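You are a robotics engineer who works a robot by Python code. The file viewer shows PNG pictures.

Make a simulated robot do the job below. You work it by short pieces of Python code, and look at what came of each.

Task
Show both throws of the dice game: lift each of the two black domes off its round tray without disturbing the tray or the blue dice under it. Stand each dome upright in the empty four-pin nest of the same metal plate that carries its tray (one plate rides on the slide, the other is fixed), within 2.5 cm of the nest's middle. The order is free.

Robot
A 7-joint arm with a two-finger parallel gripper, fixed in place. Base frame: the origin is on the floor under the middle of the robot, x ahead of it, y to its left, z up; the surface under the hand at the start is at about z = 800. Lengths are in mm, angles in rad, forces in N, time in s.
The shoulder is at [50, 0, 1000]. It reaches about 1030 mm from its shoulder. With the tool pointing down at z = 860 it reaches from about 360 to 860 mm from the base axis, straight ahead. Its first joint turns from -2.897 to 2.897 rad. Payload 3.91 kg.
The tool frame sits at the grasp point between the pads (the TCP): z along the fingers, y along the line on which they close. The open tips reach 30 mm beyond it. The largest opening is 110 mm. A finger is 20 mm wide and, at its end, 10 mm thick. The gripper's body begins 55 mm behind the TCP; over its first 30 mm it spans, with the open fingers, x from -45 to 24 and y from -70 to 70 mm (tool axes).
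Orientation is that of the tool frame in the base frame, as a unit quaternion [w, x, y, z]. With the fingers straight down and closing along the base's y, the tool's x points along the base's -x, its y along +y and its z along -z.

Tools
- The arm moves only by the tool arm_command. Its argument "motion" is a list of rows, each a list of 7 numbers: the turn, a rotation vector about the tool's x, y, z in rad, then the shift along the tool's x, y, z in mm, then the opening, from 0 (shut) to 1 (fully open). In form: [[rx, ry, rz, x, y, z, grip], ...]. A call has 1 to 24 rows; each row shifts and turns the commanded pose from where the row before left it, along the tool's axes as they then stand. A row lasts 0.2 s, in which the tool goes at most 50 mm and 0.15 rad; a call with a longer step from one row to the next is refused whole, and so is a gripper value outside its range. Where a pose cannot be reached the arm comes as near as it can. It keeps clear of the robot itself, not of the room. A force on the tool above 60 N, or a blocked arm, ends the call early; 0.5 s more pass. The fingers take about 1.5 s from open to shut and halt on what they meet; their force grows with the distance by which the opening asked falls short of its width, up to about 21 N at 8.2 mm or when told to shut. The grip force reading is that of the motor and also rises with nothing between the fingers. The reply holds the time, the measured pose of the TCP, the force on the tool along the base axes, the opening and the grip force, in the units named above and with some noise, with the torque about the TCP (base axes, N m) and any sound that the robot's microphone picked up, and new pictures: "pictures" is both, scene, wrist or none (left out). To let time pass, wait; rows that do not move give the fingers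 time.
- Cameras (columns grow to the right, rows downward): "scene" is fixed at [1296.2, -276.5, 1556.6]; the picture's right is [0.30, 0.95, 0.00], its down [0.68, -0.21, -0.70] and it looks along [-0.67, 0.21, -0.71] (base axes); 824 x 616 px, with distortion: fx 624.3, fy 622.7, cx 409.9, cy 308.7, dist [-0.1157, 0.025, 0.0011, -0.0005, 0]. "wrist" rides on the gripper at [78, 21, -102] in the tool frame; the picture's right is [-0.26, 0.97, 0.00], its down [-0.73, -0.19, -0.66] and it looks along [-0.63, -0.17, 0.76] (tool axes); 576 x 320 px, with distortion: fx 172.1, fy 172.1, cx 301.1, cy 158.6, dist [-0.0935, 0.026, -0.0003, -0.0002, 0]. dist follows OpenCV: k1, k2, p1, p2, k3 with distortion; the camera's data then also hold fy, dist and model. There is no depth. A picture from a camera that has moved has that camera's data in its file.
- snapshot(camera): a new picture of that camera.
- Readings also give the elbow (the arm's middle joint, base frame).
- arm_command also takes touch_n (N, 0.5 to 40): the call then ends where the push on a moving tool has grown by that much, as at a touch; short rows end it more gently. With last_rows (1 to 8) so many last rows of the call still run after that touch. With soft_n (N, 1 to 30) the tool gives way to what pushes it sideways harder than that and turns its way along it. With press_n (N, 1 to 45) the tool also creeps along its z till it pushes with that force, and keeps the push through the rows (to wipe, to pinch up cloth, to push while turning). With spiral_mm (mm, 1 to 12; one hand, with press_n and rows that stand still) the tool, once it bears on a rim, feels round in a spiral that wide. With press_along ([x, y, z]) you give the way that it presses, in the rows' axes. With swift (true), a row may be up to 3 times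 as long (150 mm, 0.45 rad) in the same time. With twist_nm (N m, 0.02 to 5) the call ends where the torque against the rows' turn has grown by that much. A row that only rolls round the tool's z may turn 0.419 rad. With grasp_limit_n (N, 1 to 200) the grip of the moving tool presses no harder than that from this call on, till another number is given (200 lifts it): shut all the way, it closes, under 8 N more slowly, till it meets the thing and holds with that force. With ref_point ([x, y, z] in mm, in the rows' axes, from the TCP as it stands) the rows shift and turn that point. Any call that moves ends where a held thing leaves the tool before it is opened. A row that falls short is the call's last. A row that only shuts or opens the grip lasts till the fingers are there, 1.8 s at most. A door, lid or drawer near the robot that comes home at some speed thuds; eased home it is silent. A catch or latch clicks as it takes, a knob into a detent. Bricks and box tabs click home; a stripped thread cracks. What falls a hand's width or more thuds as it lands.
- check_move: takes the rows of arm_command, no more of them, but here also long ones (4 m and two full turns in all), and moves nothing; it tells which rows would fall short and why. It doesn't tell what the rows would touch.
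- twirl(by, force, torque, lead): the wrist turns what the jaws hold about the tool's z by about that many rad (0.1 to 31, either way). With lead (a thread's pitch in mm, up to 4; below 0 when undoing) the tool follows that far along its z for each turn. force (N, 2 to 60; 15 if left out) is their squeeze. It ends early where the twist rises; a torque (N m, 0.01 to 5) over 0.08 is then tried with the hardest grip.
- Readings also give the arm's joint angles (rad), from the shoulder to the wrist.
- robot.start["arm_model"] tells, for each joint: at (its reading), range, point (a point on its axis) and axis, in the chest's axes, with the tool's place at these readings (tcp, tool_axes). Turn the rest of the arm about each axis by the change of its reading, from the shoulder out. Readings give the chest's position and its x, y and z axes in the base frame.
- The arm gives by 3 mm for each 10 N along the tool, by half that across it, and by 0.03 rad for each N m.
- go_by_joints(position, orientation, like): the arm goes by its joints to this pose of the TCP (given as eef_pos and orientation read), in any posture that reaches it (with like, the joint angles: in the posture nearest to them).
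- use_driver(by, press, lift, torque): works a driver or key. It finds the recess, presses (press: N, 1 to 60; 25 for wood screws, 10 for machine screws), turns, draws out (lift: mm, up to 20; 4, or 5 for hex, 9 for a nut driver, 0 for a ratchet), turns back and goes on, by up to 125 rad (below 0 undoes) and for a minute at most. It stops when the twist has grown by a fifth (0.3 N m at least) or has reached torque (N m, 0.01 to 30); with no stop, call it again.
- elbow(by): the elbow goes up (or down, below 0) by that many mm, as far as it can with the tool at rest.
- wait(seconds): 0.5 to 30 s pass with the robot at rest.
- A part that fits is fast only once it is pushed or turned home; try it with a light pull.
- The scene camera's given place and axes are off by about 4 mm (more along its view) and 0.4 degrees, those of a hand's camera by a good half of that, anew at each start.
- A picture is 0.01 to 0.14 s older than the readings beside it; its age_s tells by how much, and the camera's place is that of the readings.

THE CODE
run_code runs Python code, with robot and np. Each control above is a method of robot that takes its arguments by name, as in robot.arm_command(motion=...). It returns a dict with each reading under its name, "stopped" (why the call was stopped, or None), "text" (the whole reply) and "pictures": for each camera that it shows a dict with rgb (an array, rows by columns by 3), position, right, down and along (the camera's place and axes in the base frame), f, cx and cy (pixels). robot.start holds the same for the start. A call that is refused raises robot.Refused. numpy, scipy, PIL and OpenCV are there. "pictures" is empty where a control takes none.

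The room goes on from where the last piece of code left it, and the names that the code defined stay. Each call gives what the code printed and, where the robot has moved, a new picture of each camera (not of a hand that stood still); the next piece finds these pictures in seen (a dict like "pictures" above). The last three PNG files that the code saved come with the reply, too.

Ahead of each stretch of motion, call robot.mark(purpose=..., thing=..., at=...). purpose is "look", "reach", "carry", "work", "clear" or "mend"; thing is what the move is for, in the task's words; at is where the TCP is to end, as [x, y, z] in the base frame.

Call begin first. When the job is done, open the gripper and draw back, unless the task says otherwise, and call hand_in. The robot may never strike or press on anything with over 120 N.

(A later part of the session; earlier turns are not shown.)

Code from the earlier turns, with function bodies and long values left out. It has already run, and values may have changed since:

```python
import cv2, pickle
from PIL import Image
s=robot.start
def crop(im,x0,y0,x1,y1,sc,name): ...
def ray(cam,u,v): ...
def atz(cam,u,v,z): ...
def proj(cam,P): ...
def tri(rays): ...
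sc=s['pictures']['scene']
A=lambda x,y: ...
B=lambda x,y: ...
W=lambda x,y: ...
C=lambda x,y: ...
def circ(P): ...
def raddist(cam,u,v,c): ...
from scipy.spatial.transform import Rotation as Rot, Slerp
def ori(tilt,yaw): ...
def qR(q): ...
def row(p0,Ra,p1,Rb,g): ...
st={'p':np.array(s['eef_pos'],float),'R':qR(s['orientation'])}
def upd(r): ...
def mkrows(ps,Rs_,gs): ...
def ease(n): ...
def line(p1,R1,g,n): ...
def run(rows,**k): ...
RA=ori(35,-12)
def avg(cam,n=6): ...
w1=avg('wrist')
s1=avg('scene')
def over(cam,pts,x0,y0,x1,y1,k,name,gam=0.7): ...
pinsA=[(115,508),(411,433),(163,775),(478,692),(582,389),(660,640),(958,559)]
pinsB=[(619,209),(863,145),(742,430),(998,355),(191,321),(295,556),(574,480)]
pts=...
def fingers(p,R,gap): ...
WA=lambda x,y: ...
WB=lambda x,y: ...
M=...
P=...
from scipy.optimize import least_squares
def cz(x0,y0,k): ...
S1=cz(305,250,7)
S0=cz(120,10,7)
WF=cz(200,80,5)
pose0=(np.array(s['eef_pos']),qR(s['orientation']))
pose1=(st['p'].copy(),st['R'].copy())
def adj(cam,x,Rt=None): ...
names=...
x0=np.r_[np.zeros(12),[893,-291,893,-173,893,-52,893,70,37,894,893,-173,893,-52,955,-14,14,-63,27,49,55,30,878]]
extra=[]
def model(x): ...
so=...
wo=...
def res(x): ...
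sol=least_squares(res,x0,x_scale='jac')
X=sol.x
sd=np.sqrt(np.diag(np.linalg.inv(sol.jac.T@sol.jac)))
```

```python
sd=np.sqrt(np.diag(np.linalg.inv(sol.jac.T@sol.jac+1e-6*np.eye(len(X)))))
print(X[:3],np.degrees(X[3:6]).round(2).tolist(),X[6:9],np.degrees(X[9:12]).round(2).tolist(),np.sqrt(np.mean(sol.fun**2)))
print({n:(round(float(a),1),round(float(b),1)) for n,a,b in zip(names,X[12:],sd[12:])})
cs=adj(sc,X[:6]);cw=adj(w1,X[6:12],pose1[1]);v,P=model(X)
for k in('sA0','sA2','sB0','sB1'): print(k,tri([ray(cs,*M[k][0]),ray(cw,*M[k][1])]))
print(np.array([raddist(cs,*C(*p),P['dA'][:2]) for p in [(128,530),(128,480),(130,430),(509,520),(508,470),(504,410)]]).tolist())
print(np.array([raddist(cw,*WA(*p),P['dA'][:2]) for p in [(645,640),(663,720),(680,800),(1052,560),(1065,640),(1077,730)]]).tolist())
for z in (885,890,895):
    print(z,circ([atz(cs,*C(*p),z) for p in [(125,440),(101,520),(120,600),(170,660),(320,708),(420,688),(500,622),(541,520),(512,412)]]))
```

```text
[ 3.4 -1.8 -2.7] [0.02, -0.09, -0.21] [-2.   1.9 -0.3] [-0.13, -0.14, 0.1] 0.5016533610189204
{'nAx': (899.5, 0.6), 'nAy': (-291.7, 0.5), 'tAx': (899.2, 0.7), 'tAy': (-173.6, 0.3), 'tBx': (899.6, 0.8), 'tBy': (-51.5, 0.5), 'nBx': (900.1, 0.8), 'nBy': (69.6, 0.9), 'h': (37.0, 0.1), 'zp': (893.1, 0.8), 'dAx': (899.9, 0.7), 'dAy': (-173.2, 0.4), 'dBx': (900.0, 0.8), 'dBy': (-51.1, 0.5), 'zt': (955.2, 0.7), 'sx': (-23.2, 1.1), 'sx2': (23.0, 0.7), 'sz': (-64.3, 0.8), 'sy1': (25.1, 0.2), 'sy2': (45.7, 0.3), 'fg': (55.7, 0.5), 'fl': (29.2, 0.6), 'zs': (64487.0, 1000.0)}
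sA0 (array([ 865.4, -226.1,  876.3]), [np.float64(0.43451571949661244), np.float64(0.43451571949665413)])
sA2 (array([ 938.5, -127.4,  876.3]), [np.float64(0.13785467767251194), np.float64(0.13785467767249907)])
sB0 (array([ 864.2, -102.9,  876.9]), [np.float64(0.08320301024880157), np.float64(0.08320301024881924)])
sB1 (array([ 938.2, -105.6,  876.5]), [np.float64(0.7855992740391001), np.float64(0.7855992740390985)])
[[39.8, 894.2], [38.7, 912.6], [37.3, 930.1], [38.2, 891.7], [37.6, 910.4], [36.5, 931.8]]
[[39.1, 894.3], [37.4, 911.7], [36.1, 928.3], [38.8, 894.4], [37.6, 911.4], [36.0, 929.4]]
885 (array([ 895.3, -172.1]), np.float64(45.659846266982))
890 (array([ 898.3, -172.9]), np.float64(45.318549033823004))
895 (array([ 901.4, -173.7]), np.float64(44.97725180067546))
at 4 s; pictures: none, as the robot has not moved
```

```python
gA=np.array([899.7,-173.3,922.])-RA[:,2]*10
dA=np.array([899.5-899.7,-291.7+173.3,0])
up=np.array([0,0,60.])
print(robot.check_move(motion=mkrows([gA,gA+up,gA+up+dA,gA+dA-[0,0,8]],[RA]*4,[1]*4))['text'])
for q in(gA+up+dA,gA+dA): print(np.linalg.norm(q-205*RA[:,2]-[50,0,1000]))
chk=robot.check_move(motion=mkrows([gA,gA+up,gA+up+dA,gA+dA-[0,0,8]],[RA]*4,[1]*4))['text']
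if 'every row' in chk:
    robot.mark(purpose='reach',thing='black dome on the fixed plate',at=[float(x) for x in gA])
    r=run(line(gA,RA,1,8));print(gA)
    w2=avg('wrist');cw2=adj(w2,X[6:12],st['R'])
    def ring(c,r,z,n=48): return [np.array([c[0]+r*np.cos(a),c[1]+r*np.sin(a),z]) for a in np.linspace(0,2*np.pi,n,endpoint=False)]
    cA=np.array([899.7,-173.3])
    over(cw2,ring(cA,39,893)+ring(cA,37.7,911)+ring(cA,36.4,930)+list(P.values()),190,60,430,240,5,'a.png')
```

```text
every row is in reach
791.8645531957626
782.0967637481111
time: 5.9
eef_pos: [894.6, -171.6, 928.4]
orientation: [0.298, 0.099, 0.949, -0.032]
wrist_force: [0.2, 0.7, 0.3]
moment: [0.03, -0.01, 0.0]
finger_gap: 110.2
finger_force: 0.0
joint angles: [0.206, 0.932, 0.016, 1.044, -0.037, 0.559, 0.031]
elbow: [403.2, -71.1, 1218.7]
joints allow a turn about the tool's z of: [3.491, -3.491]
chest position: [-0.1, -0.3, 999.5]
chest axes: [[1.0, 0.0, -0.0001], [0.0, 1.0, 0.0], [0.0001, 0.0, 1.0]]
[ 894.1 -172.1  930.2]
at 6 s; pictures: scene, wrist, a.png
```

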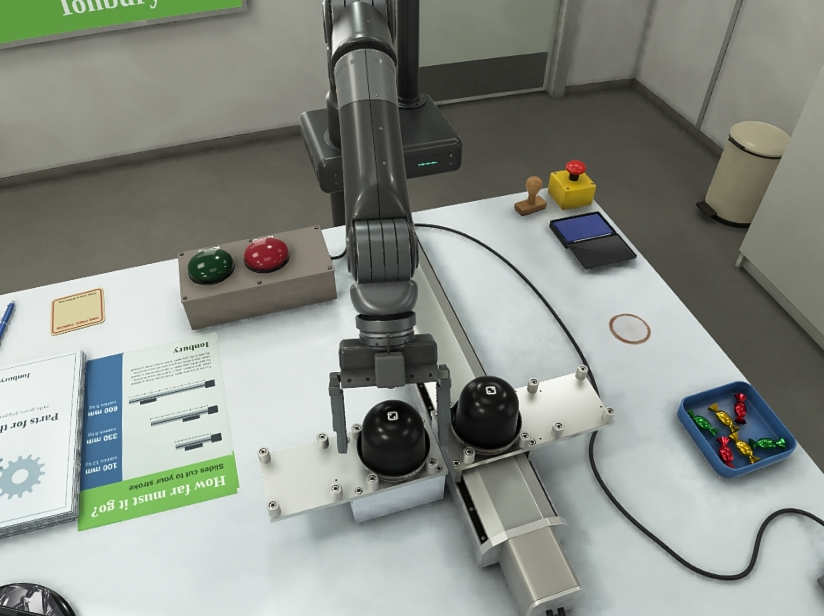

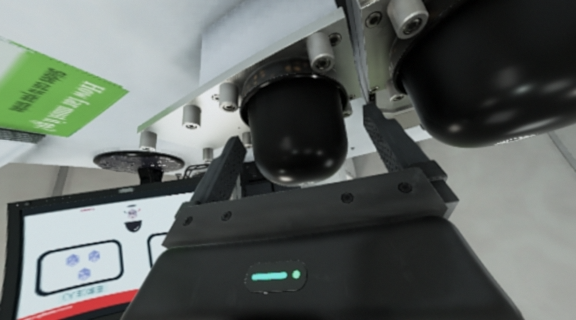

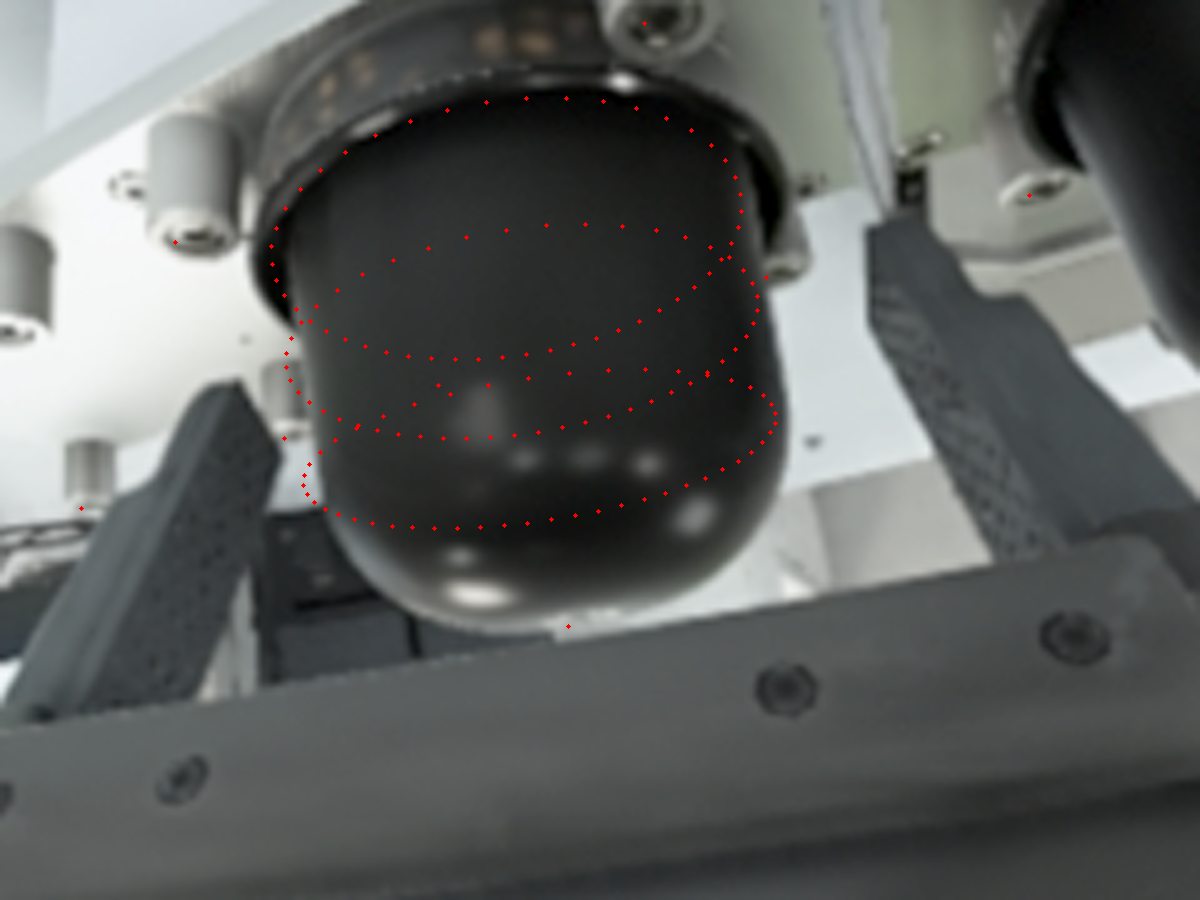

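```python
s2=avg('scene');cs2=adj(s2,X[:6])
over(cs2,fingers(st['p'],st['R'],111)+ring(cA,37.7,911),320,360,470,490,8,'a.png')
Z=cz(190,60,5)
ob={'tA0':Z(197,236),'tA1':Z(660,20),'tA3':Z(783,268),'tB2':Z(1042,188),'nA2':Z(92,502),'nA1':Z(10,330)}
def shiftfit(c,ob):
    f=lambda t:np.concatenate([proj(c,P[k]+t)[0]-u for k,u in ob.items()])
    so_=least_squares(f,np.zeros(3));return so_.x,so_.fun
t,e=shiftfit(cw2,ob);print(t,e,st['R'].T@t)
print(st['R'].T@(np.r_[cA,911]+t-st['p']))
print(w2['position'],st['p']+st['R']@[78,21,-102]);print(w1['position'],pose1[0]+pose1[1]@[78,21,-102])
```

```text
[ 2.   2.3 -1.3] [-0.3 -0.2  1.1 -0.5 -1.   0.8 -0.5  0.4  0.   0.1  0.  -0.2] [-0.5  2.6  1.9]
[ 5.1  2.  19.2]
[ 778.6 -125.   967.6] [ 779.3 -125.7  967.4]
[ 712.6 -114.9 1039. ] [ 713.5 -114.5 1039.9]
at 6 s; pictures: a.png
```

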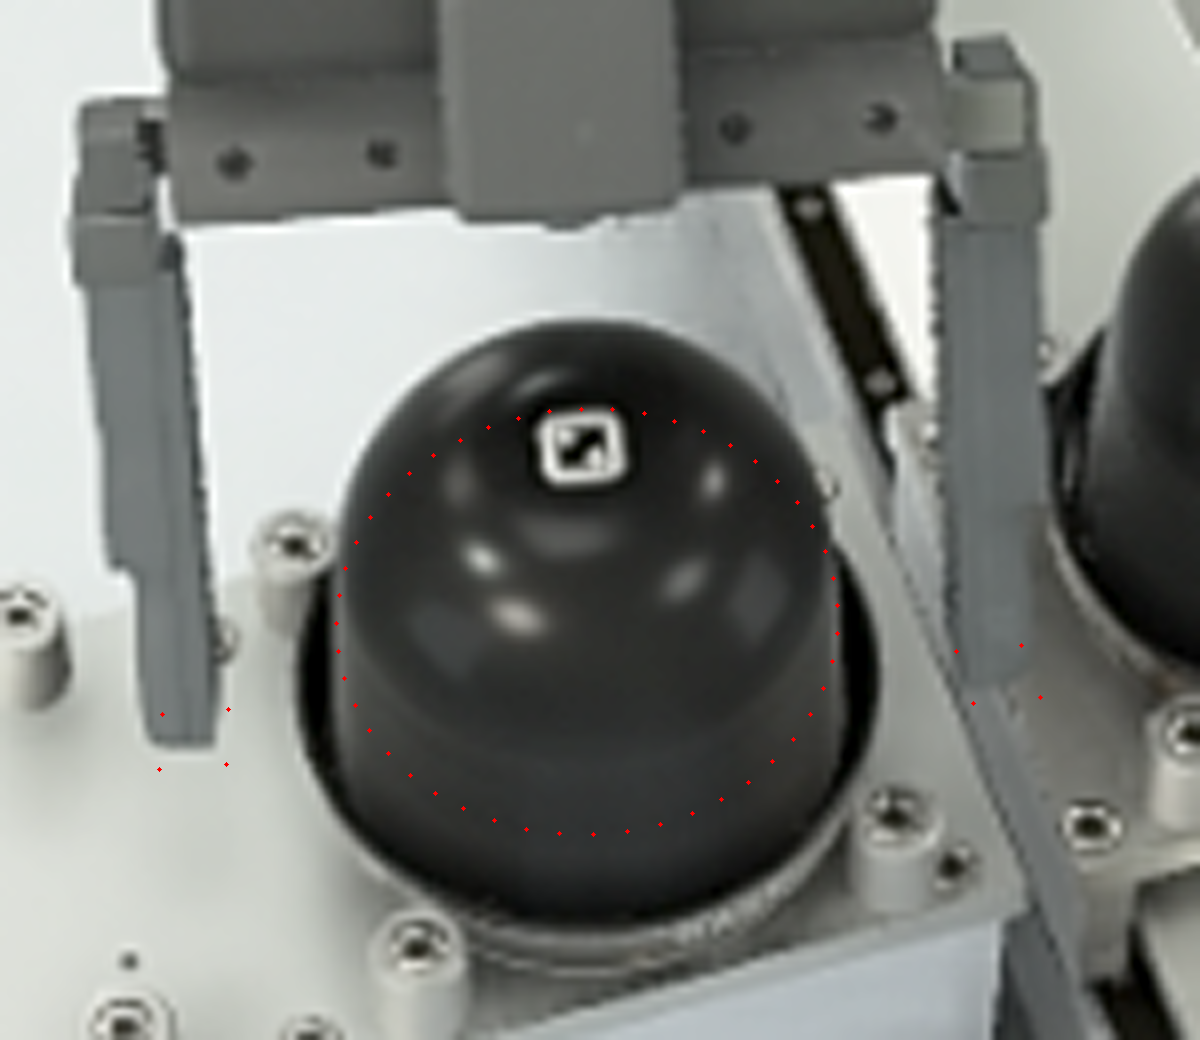

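```python
r=run([[0,0,0,0,1.3,0,0.88],[0,0,0,0,0,0,0.76],[0,0,0,0,0,0,0.0]])
s3=avg('scene',3)
over(s3,[],320,360,470,490,8,'a.png')
```

```text
time: 7.6
eef_pos: [894.2, -171.1, 930.7]
orientation: [0.299, 0.1, 0.949, -0.03]
wrist_force: [0.4, -0.5, 0.5]
mean force: [-0.08, -0.06, 0.36]
moment: [0.04, 0.0, -0.03]
finger_gap: 75.2
finger_force: 20.9
joint angles: [0.208, 0.932, 0.019, 1.04, -0.033, 0.56, 0.031]
elbow: [404.2, -71.9, 1217.3]
joints allow a turn about the tool's z of: [3.491, -3.491]
chest position: [-0.1, -0.3, 999.5]
chest axes: [[1.0, 0.0, -0.0001], [0.0, 1.0, 0.0], [0.0001, 0.0, 1.0]]
at 8 s; pictures: scene, wrist, a.png
```

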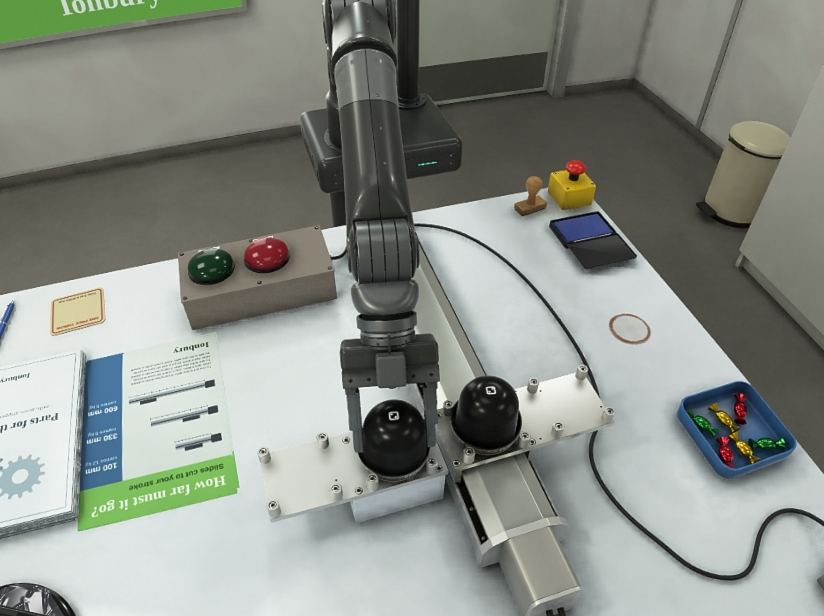

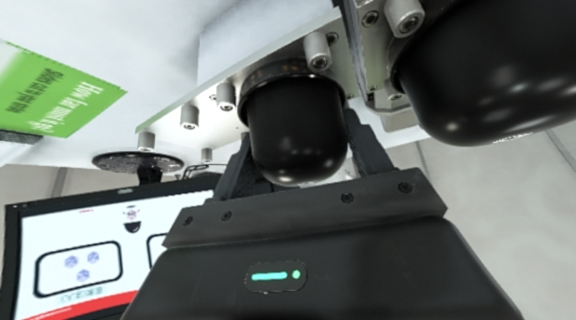

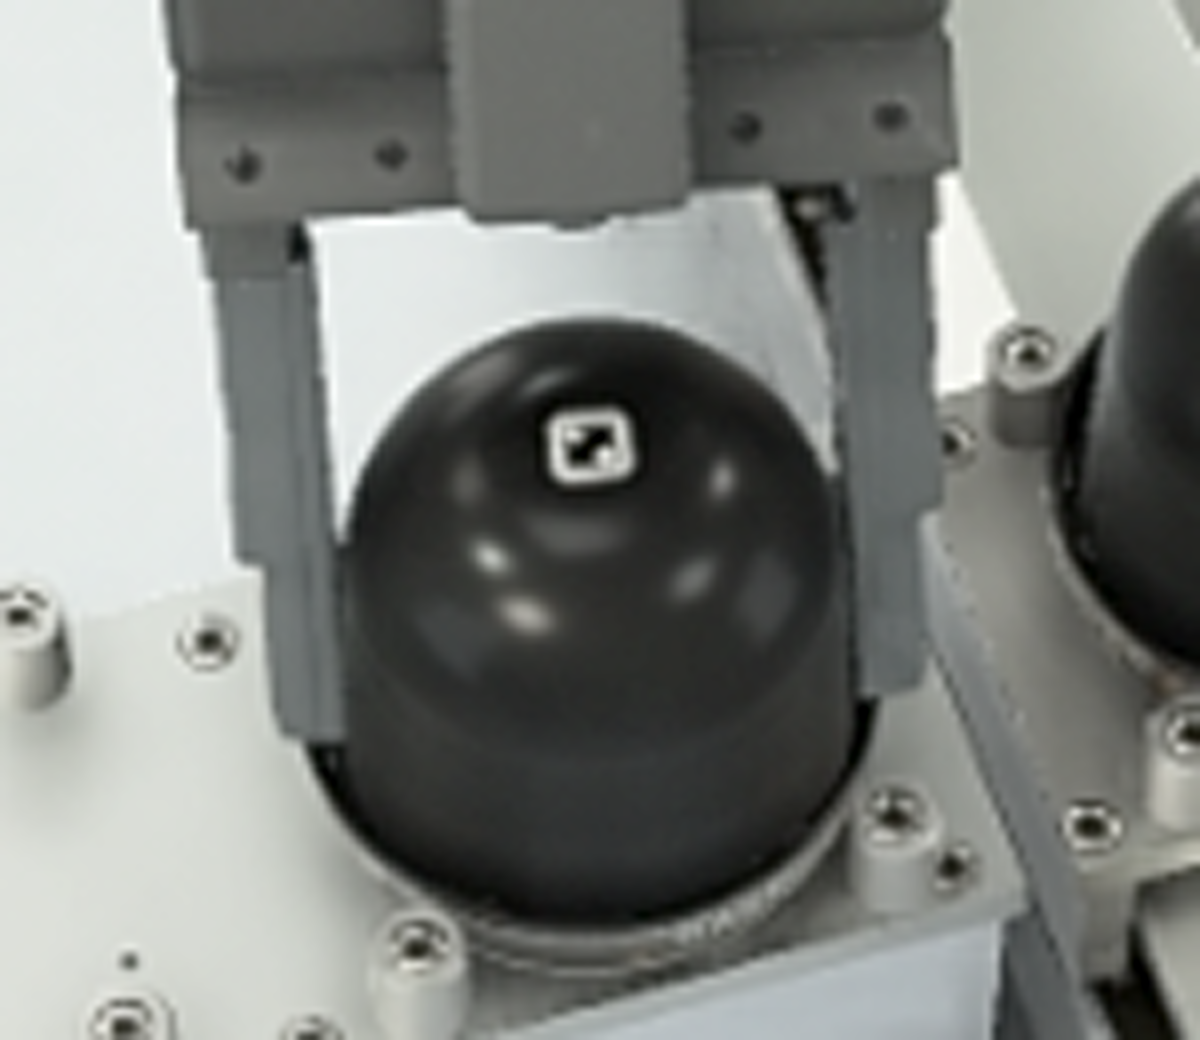

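```python
def rel(R,ds,g):
    return [[0,0,0]+[float(x) for x in R.T@np.array(d,float)]+[g] for d in ds]
def steps(D,n): return np.diff(np.r_[0,ease(n)])[:,None]*np.array(D,float)
robot.mark(purpose='carry',thing='black dome of the fixed plate, to its empty four-pin nest',at=[float(x) for x in gA+dA-[0,0,4]])
r=run(rel(RA,steps([0,0,55],8),0))
w3=avg('wrist');s3=avg('scene',3)
cw3=adj(w3,X[6:12],st['R'])
over(s3,[],320,330,470,490,7,'a.png')
over(cw3,[],190,0,400,200,5,'b.png')
```

```text
time: 9.7
eef_pos: [894.0, -171.7, 984.9]
orientation: [0.299, 0.1, 0.949, -0.03]
wrist_force: [-0.4, 0.9, 0.6]
moment: [-0.02, 0.0, 0.0]
finger_gap: 75.2
finger_force: 21.5
joint angles: [0.209, 0.887, 0.021, 0.988, -0.03, 0.658, 0.028]
elbow: [396.2, -74.0, 1233.8]
joints allow a turn about the tool's z of: [3.491, -3.491]
chest position: [-0.1, -0.3, 999.5]
chest axes: [[1.0, 0.0, -0.0001], [0.0, 1.0, 0.0], [0.0001, 0.0, 1.0]]
at 10 s; pictures: scene, wrist, a.png, b.png
```

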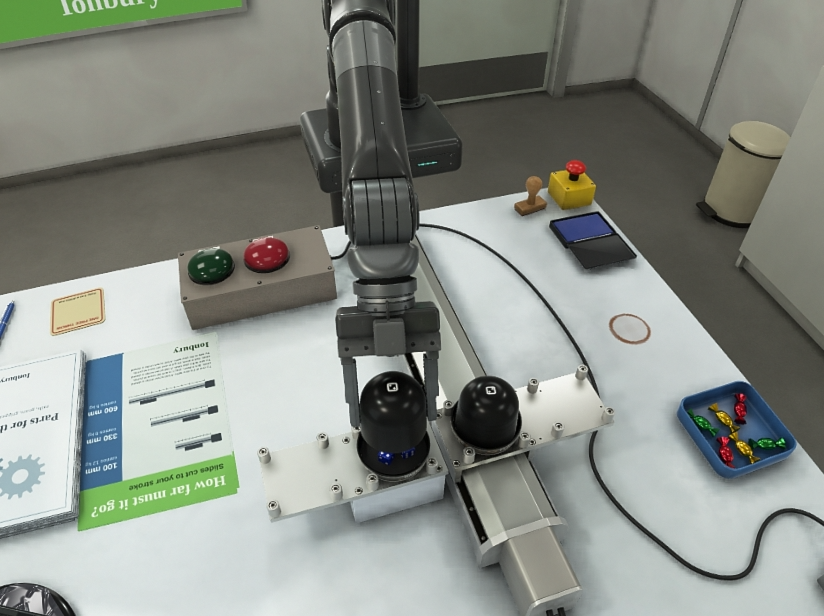

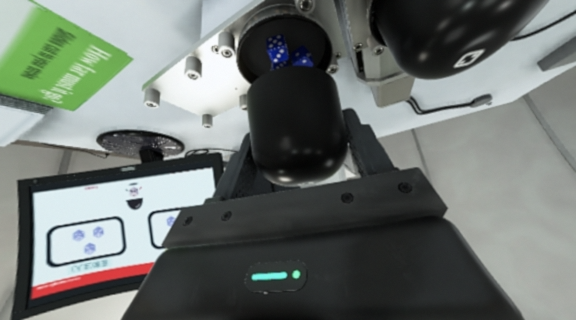

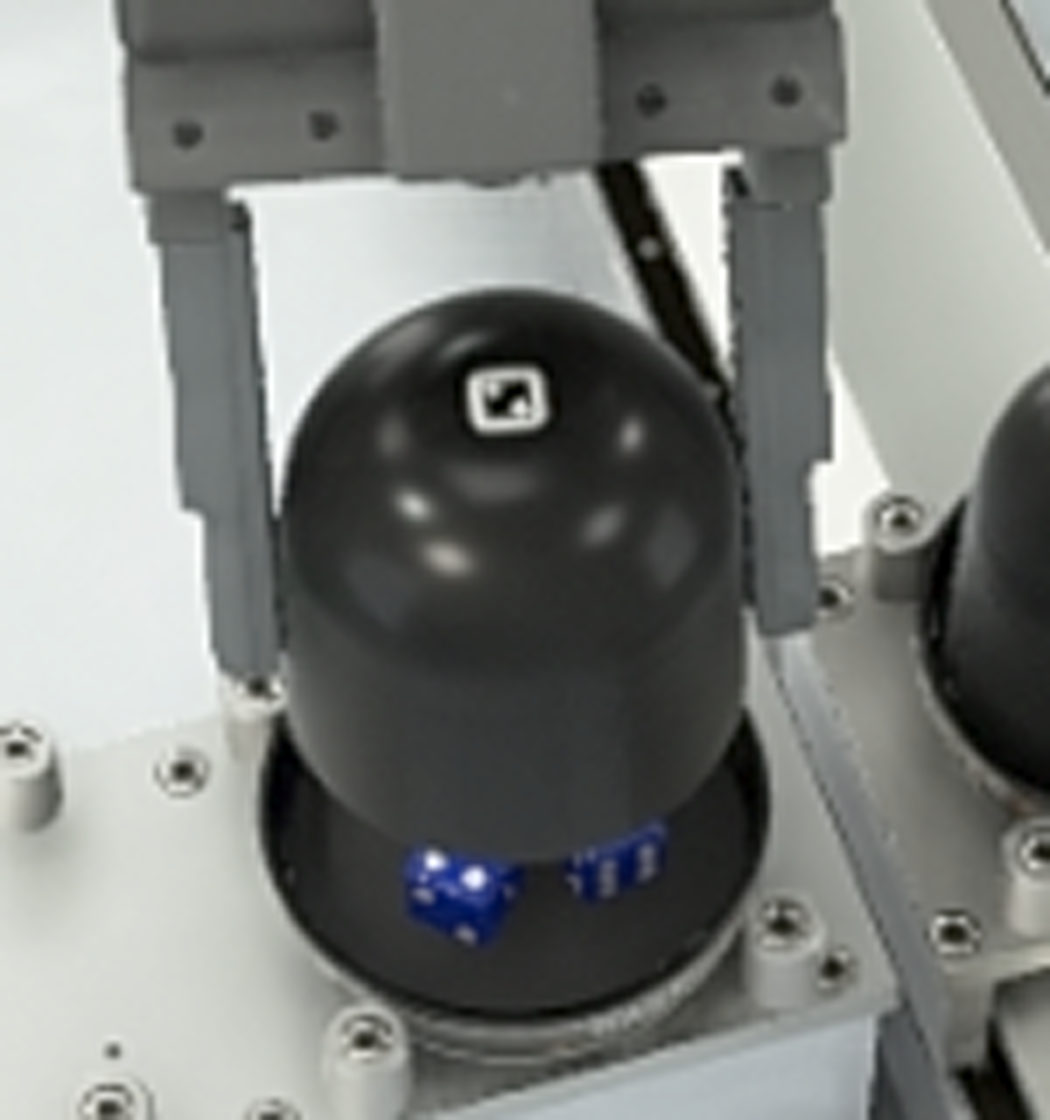

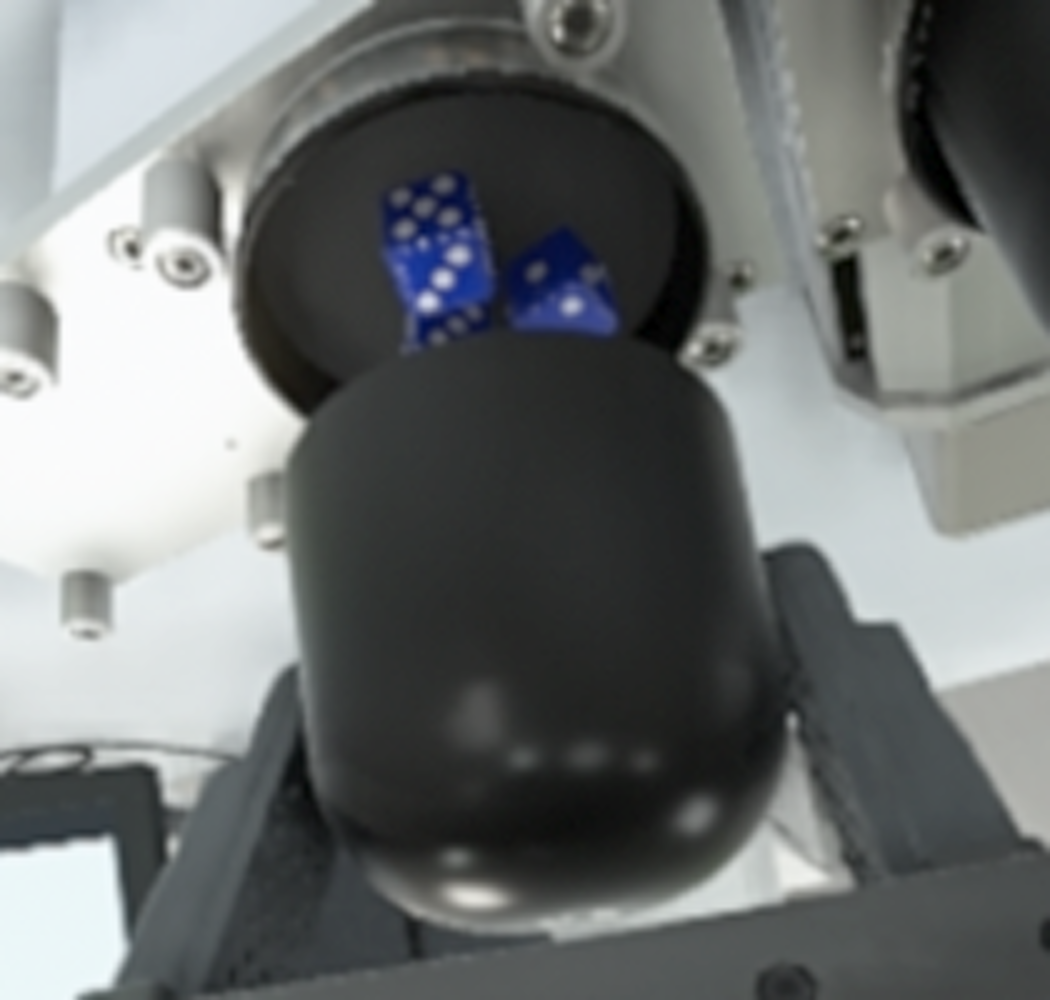

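```python
Z=cz(320,330,7)
for z in (932,936,940): print(z,circ([atz(cs,*Z(*p),z) for p in [(287,690),(310,760),(410,842),(520,862),(660,822),(720,765),(746,690)]]))
D=np.array([-0.2,-119.4,0])
n=12
ty=np.r_[ease(8),np.ones(4)];tz=np.r_[np.zeros(6),ease(6)]
pts_=ty[:,None]*D+tz[:,None]*np.array([0,0,-52.])
r=run(rel(RA,np.diff(np.vstack([np.zeros(3),pts_]),axis=0),0))
if r['stopped'] is None:
    r=run(rel(RA,[[0,0,-2]]*7,0),touch_n=3)
w4=avg('wrist',3);s4=avg('scene',3)
over(s4,[],240,370,460,530,5,'a.png')
over(w4,[],190,30,400,210,5,'b.png')
```

```text
932 (array([ 896.8, -171.2]), np.float64(39.15704138232541))
936 (array([ 899.3, -171.9]), np.float64(38.90519366068259))
940 (array([ 901.9, -172.6]), np.float64(38.65334593904921))
time: 12.4
eef_pos: [893.3, -290.1, 931.5]
orientation: [0.299, 0.1, 0.949, -0.03]
wrist_force: [0.2, 0.8, 0.1]
moment: [0.01, -0.04, 0.0]
finger_gap: 75.2
finger_force: 20.7
joint angles: [0.387, 1.037, 0.094, 0.833, 0.016, 0.672, -0.166]
elbow: [405.6, -143.4, 1181.0]
joints allow a turn about the tool's z of: [3.491, -3.142]
chest position: [-0.1, -0.3, 999.5]
chest axes: [[1.0, 0.0, -0.0001], [0.0, 1.0, 0.0], [0.0001, 0.0, 1.0]]
time: 14.3
eef_pos: [894.7, -290.6, 923.0]
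orientation: [0.299, 0.1, 0.949, -0.03]
wrist_force: [0.0, -0.3, 1.4]
moment: [-0.07, -0.03, 0.01]
finger_gap: 75.2
finger_force: 21.0
joint angles: [0.389, 1.045, 0.094, 0.838, 0.017, 0.656, -0.166]
elbow: [405.7, -144.2, 1179.9]
joints allow a turn about the tool's z of: [3.491, -3.142]
chest position: [-0.1, -0.3, 999.5]
chest axes: [[1.0, 0.0, -0.0001], [0.0, 1.0, 0.0], [0.0001, 0.0, 1.0]]
stopped in row 7: the force on the tool changed by as much as was asked; the commanded pose now lies on the row's line, as far along as the tool got
at 14 s; pictures: scene, wrist, a.png, b.png
```

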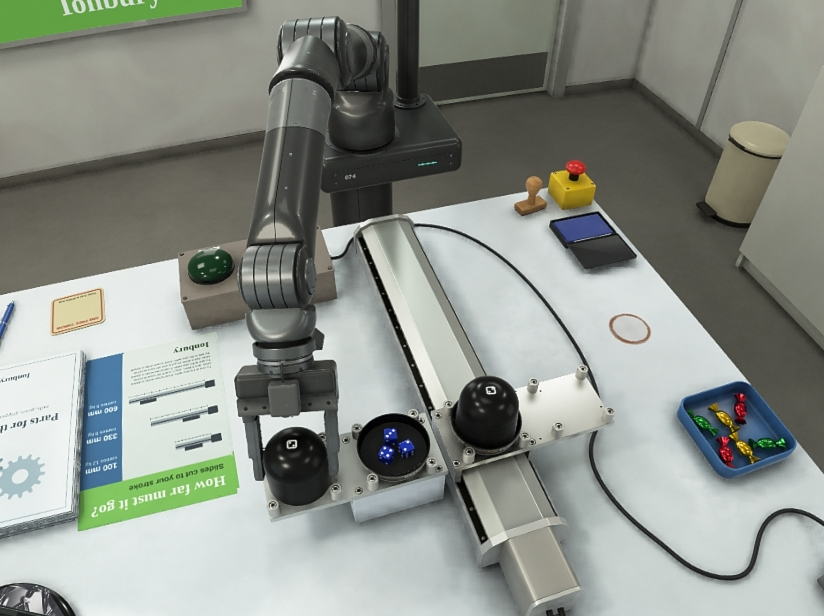

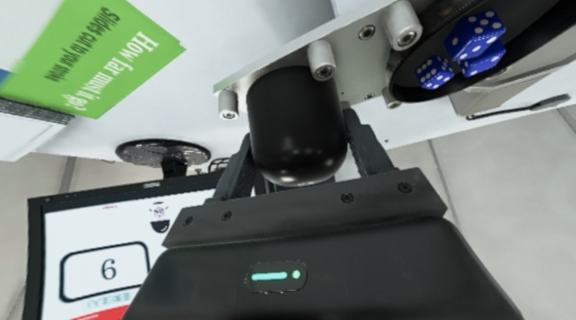

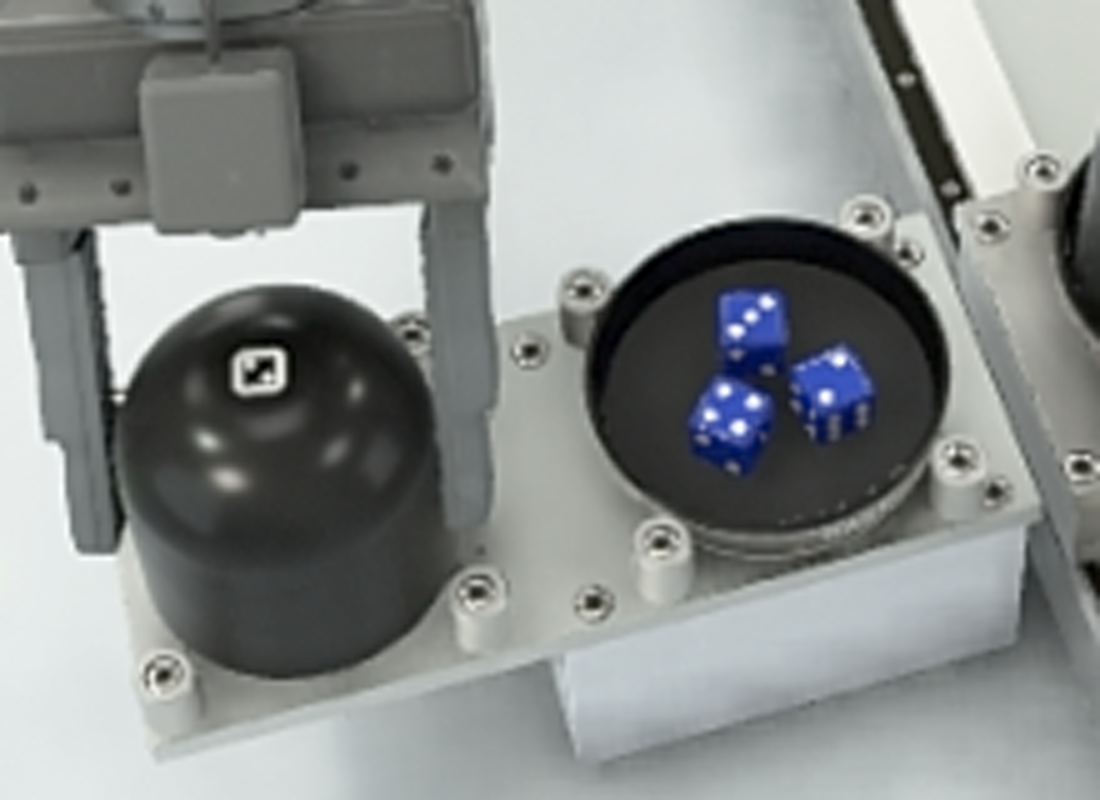

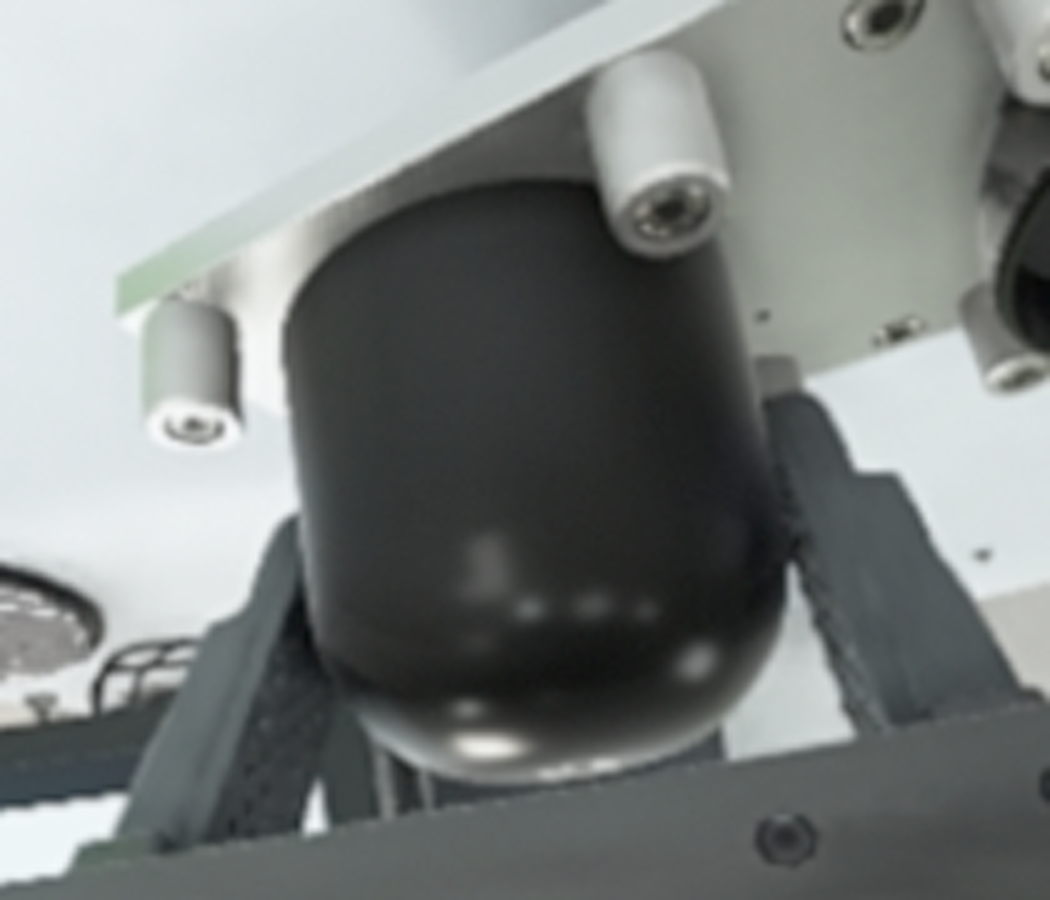

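```python
refA=s4
back=st['p']-RA[:,2]*95
robot.mark(purpose='clear',thing='black dome in the fixed plate\'s nest',at=[float(x) for x in back])
r=run([[0,0,0,0,0,0,0.92]]+rel(RA,steps(-RA[:,2]*95,6),1))
RB=ori(35,0)
gB=np.array([900,-51.2,922.])-RB[:,2]*10
preB=gB-RB[:,2]*95
# flowing path: across, blending into the way down
n=15
ta=np.r_[ease(10),np.ones(5)];tb=np.r_[np.zeros(7),ease(8)]
sl=Slerp([0,1],Rot.from_matrix([st['R'],RB]))
ps=[st['p']+(preB-st['p'])*a+(gB-preB)*b for a,b in zip(ta,tb)]
print(np.array(ps))
rows=mkrows(ps,[sl(min(a,1)).as_matrix() for a in ta],[1]*n)
print(robot.check_move(motion=rows)['text'])
s5=avg('scene',3)
over(adj(s5,X[:6]),list(P.values()),240,340,640,530,3,'a.png')
```

```text
time: 16.6
eef_pos: [840.1, -278.7, 1000.5]
orientation: [0.299, 0.1, 0.949, -0.03]
wrist_force: [-0.6, -0.3, 0.6]
moment: [-0.01, 0.03, 0.01]
finger_gap: 110.1
finger_force: 0.0
joint angles: [0.414, 0.808, 0.105, 1.096, 0.028, 0.637, -0.173]
elbow: [353.6, -126.9, 1261.9]
joints allow a turn about the tool's z of: [3.665, -3.316]
chest position: [-0.1, -0.3, 999.5]
chest axes: [[1.0, 0.0, -0.0001], [0.0, 1.0, 0.0], [0.0001, 0.0, 1.0]]
[[ 840.1 -273.1 1000.7]
 [ 840.1 -257.  1001.2]
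 [ 840.  -231.8 1002. ]
 [ 840.  -200.1 1003.1]
 [ 839.9 -164.9 1004.3]
 [ 839.9 -129.8 1005.4]
 [ 839.8  -98.1 1006.5]
 [ 841.9  -72.9 1004.3]
 [ 847.8  -56.8  996.4]
 [ 856.6  -51.2  984. ]
 [ 867.   -51.2  969.1]
 [ 877.4  -51.2  954.2]
 [ 886.3  -51.2  941.6]
 [ 892.2  -51.2  933.2]
 [ 894.3  -51.2  930.2]]
every row is in reach
at 17 s; pictures: scene, wrist, a.png
```

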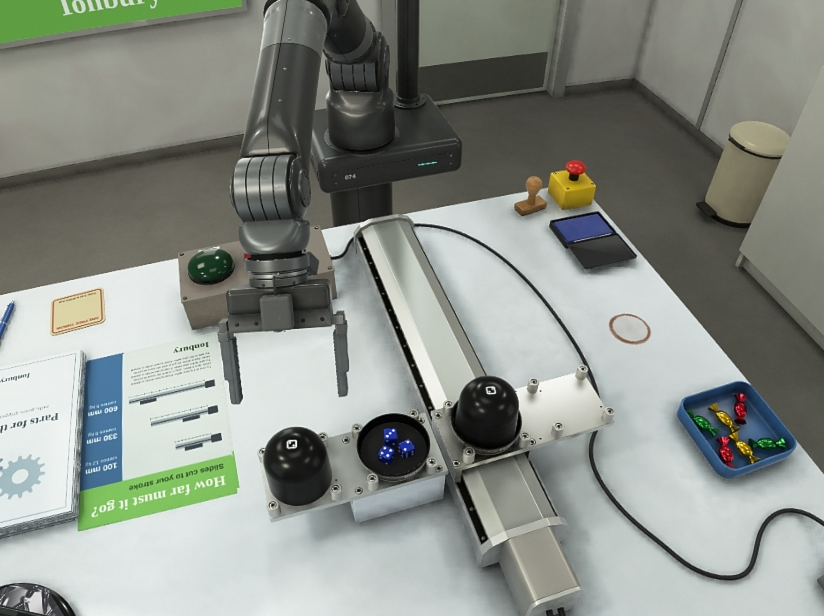

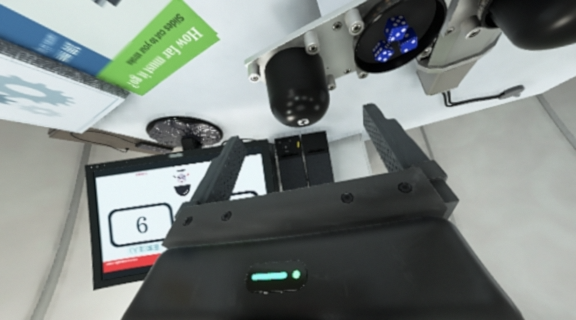

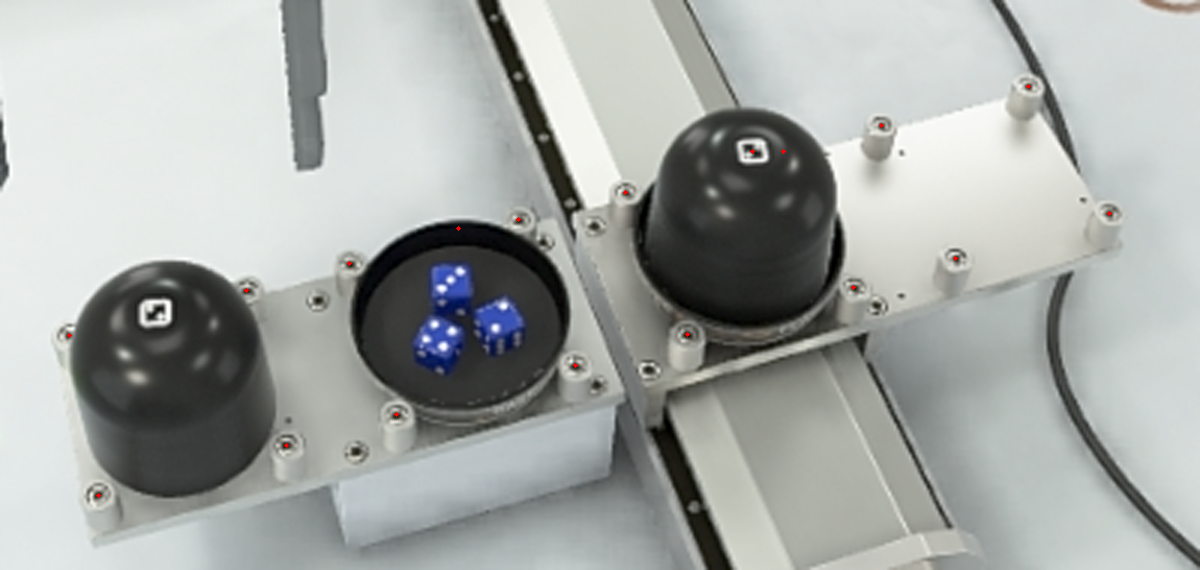

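```python
robot.mark(purpose='reach',thing='black dome on the slide\'s plate',at=[float(x) for x in gB])
r=run(rows)
cB=np.array([900,-51.1])
w6=avg('wrist');s6=avg('scene',3)
over(adj(s6,X[:6]),fingers(st['p'],st['R'],111)+ring(cB,37.7,911),410,330,560,470,8,'a.png')
over(adj(w6,X[6:12],st['R']),ring(cB,39,893)+ring(cB,37.7,911)+ring(cB,36.4,930)+list(P.values()),190,60,430,240,5,'b.png')
```

```text
time: 20.1
eef_pos: [894.5, -49.8, 930.5]
orientation: [0.301, 0.001, 0.954, -0.001]
wrist_force: [-0.7, 1.2, 0.1]
moment: [-0.03, -0.02, -0.02]
finger_gap: 110.1
finger_force: 0.1
joint angles: [0.113, 0.887, 0.084, 1.131, -0.042, 0.517, -0.049]
elbow: [399.3, -37.9, 1233.0]
joints allow a turn about the tool's z of: [3.665, -3.491]
chest position: [-0.1, -0.3, 999.5]
chest axes: [[1.0, 0.0, -0.0001], [0.0, 1.0, 0.0], [0.0001, 0.0, 1.0]]
at 20 s; pictures: scene, wrist, a.png, b.png
```

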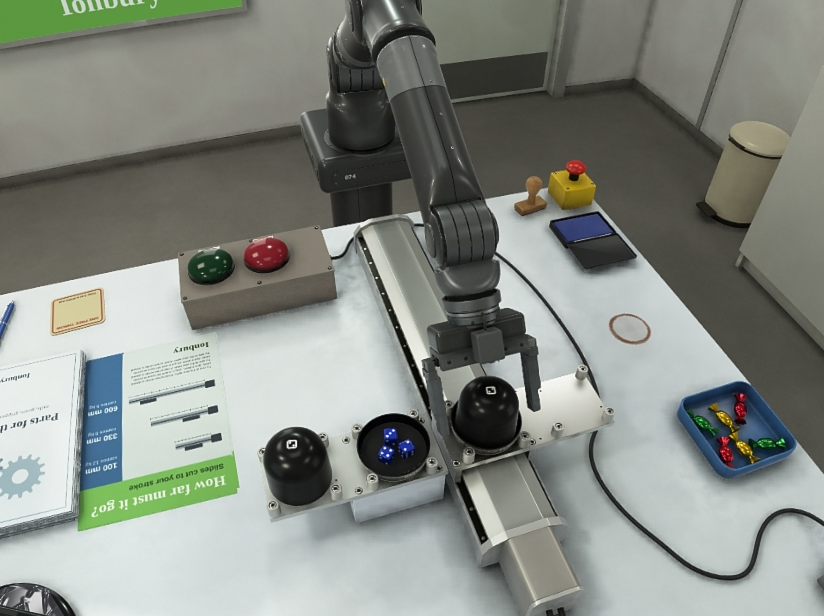

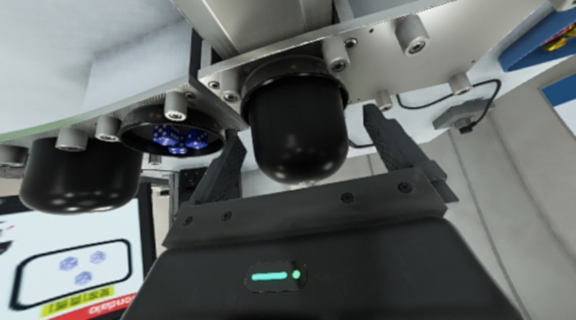

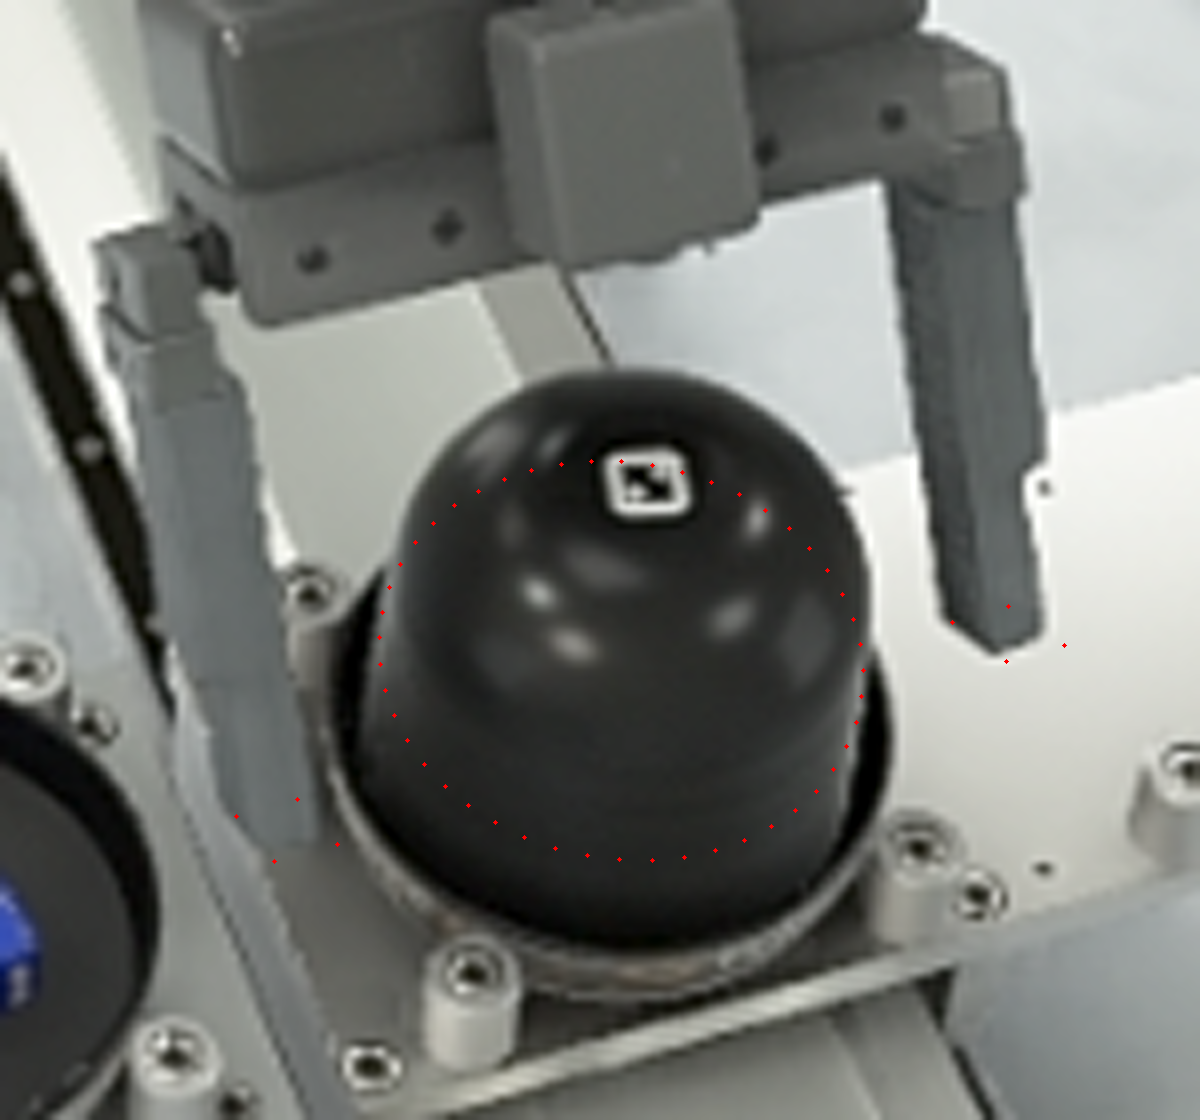

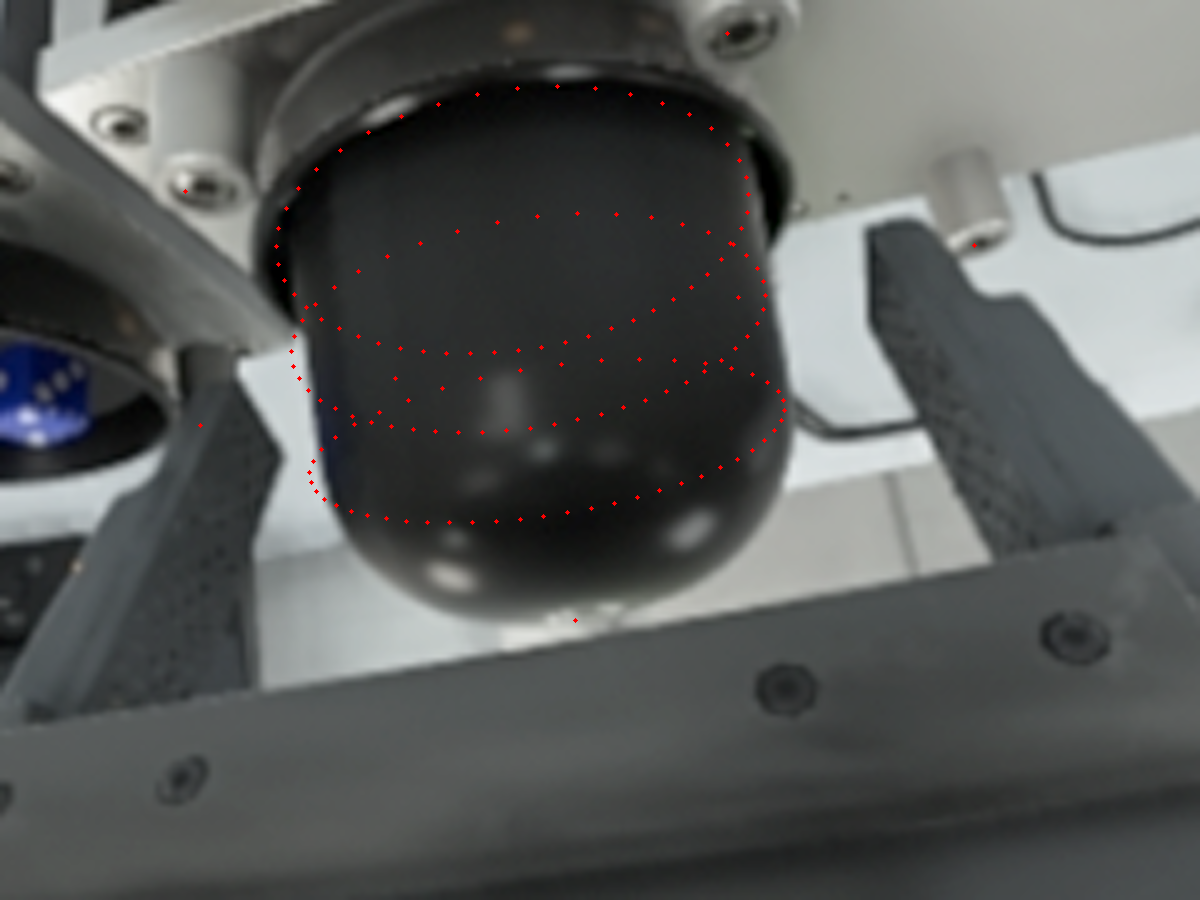

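```python
r=run([[0,0,0,0,0,0,0.88],[0,0,0,0,0,0,0.76],[0,0,0,0,0,0,0.0]])
dB=np.array([0.1,69.6+51.1,0])
if 72<r['finger_gap']<79 and np.linalg.norm(r['wrist_force'])<3:
    robot.mark(purpose='carry',thing='black dome of the slide\'s plate, to its empty four-pin nest',at=[float(x) for x in gB+dB-[0,0,6]])
    r=run(rel(RB,steps([0,0,55],8),0))
w7=avg('wrist');s7=avg('scene',3)
over(s7,[],410,310,560,470,7,'a.png')
over(w7,[],190,0,400,200,5,'b.png')
```

```text
time: 22.1
eef_pos: [894.9, -51.3, 929.6]
orientation: [0.301, 0.001, 0.954, -0.001]
wrist_force: [-0.3, 1.0, 0.1]
mean force: [0.0, -0.17, -0.16]
moment: [-0.01, -0.01, 0.0]
finger_gap: 74.3
finger_force: 20.7
joint angles: [0.115, 0.888, 0.084, 1.127, -0.042, 0.518, -0.051]
elbow: [398.9, -36.3, 1235.7]
joints allow a turn about the tool's z of: [3.665, -3.491]
chest position: [-0.1, -0.3, 999.5]
chest axes: [[1.0, 0.0, -0.0001], [0.0, 1.0, 0.0], [0.0001, 0.0, 1.0]]
time: 24.1
eef_pos: [895.2, -51.2, 985.0]
orientation: [0.301, 0.0, 0.954, 0.0]
wrist_force: [0.4, -0.2, 0.6]
moment: [0.0, 0.05, 0.0]
finger_gap: 60.9
finger_force: 0.1
joint angles: [0.113, 0.841, 0.086, 1.073, -0.038, 0.62, -0.051]
elbow: [386.7, -33.6, 1249.8]
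joints allow a turn about the tool's z of: [3.491, -3.491]
chest position: [-0.1, -0.3, 999.5]
chest axes: [[1.0, 0.0, -0.0001], [0.0, 1.0, 0.0], [0.0001, 0.0, 1.0]]
stopped in row 8: the held thing left the tool; the commanded pose is now the measured one
at 25 s; pictures: scene, wrist, a.png, b.png
```

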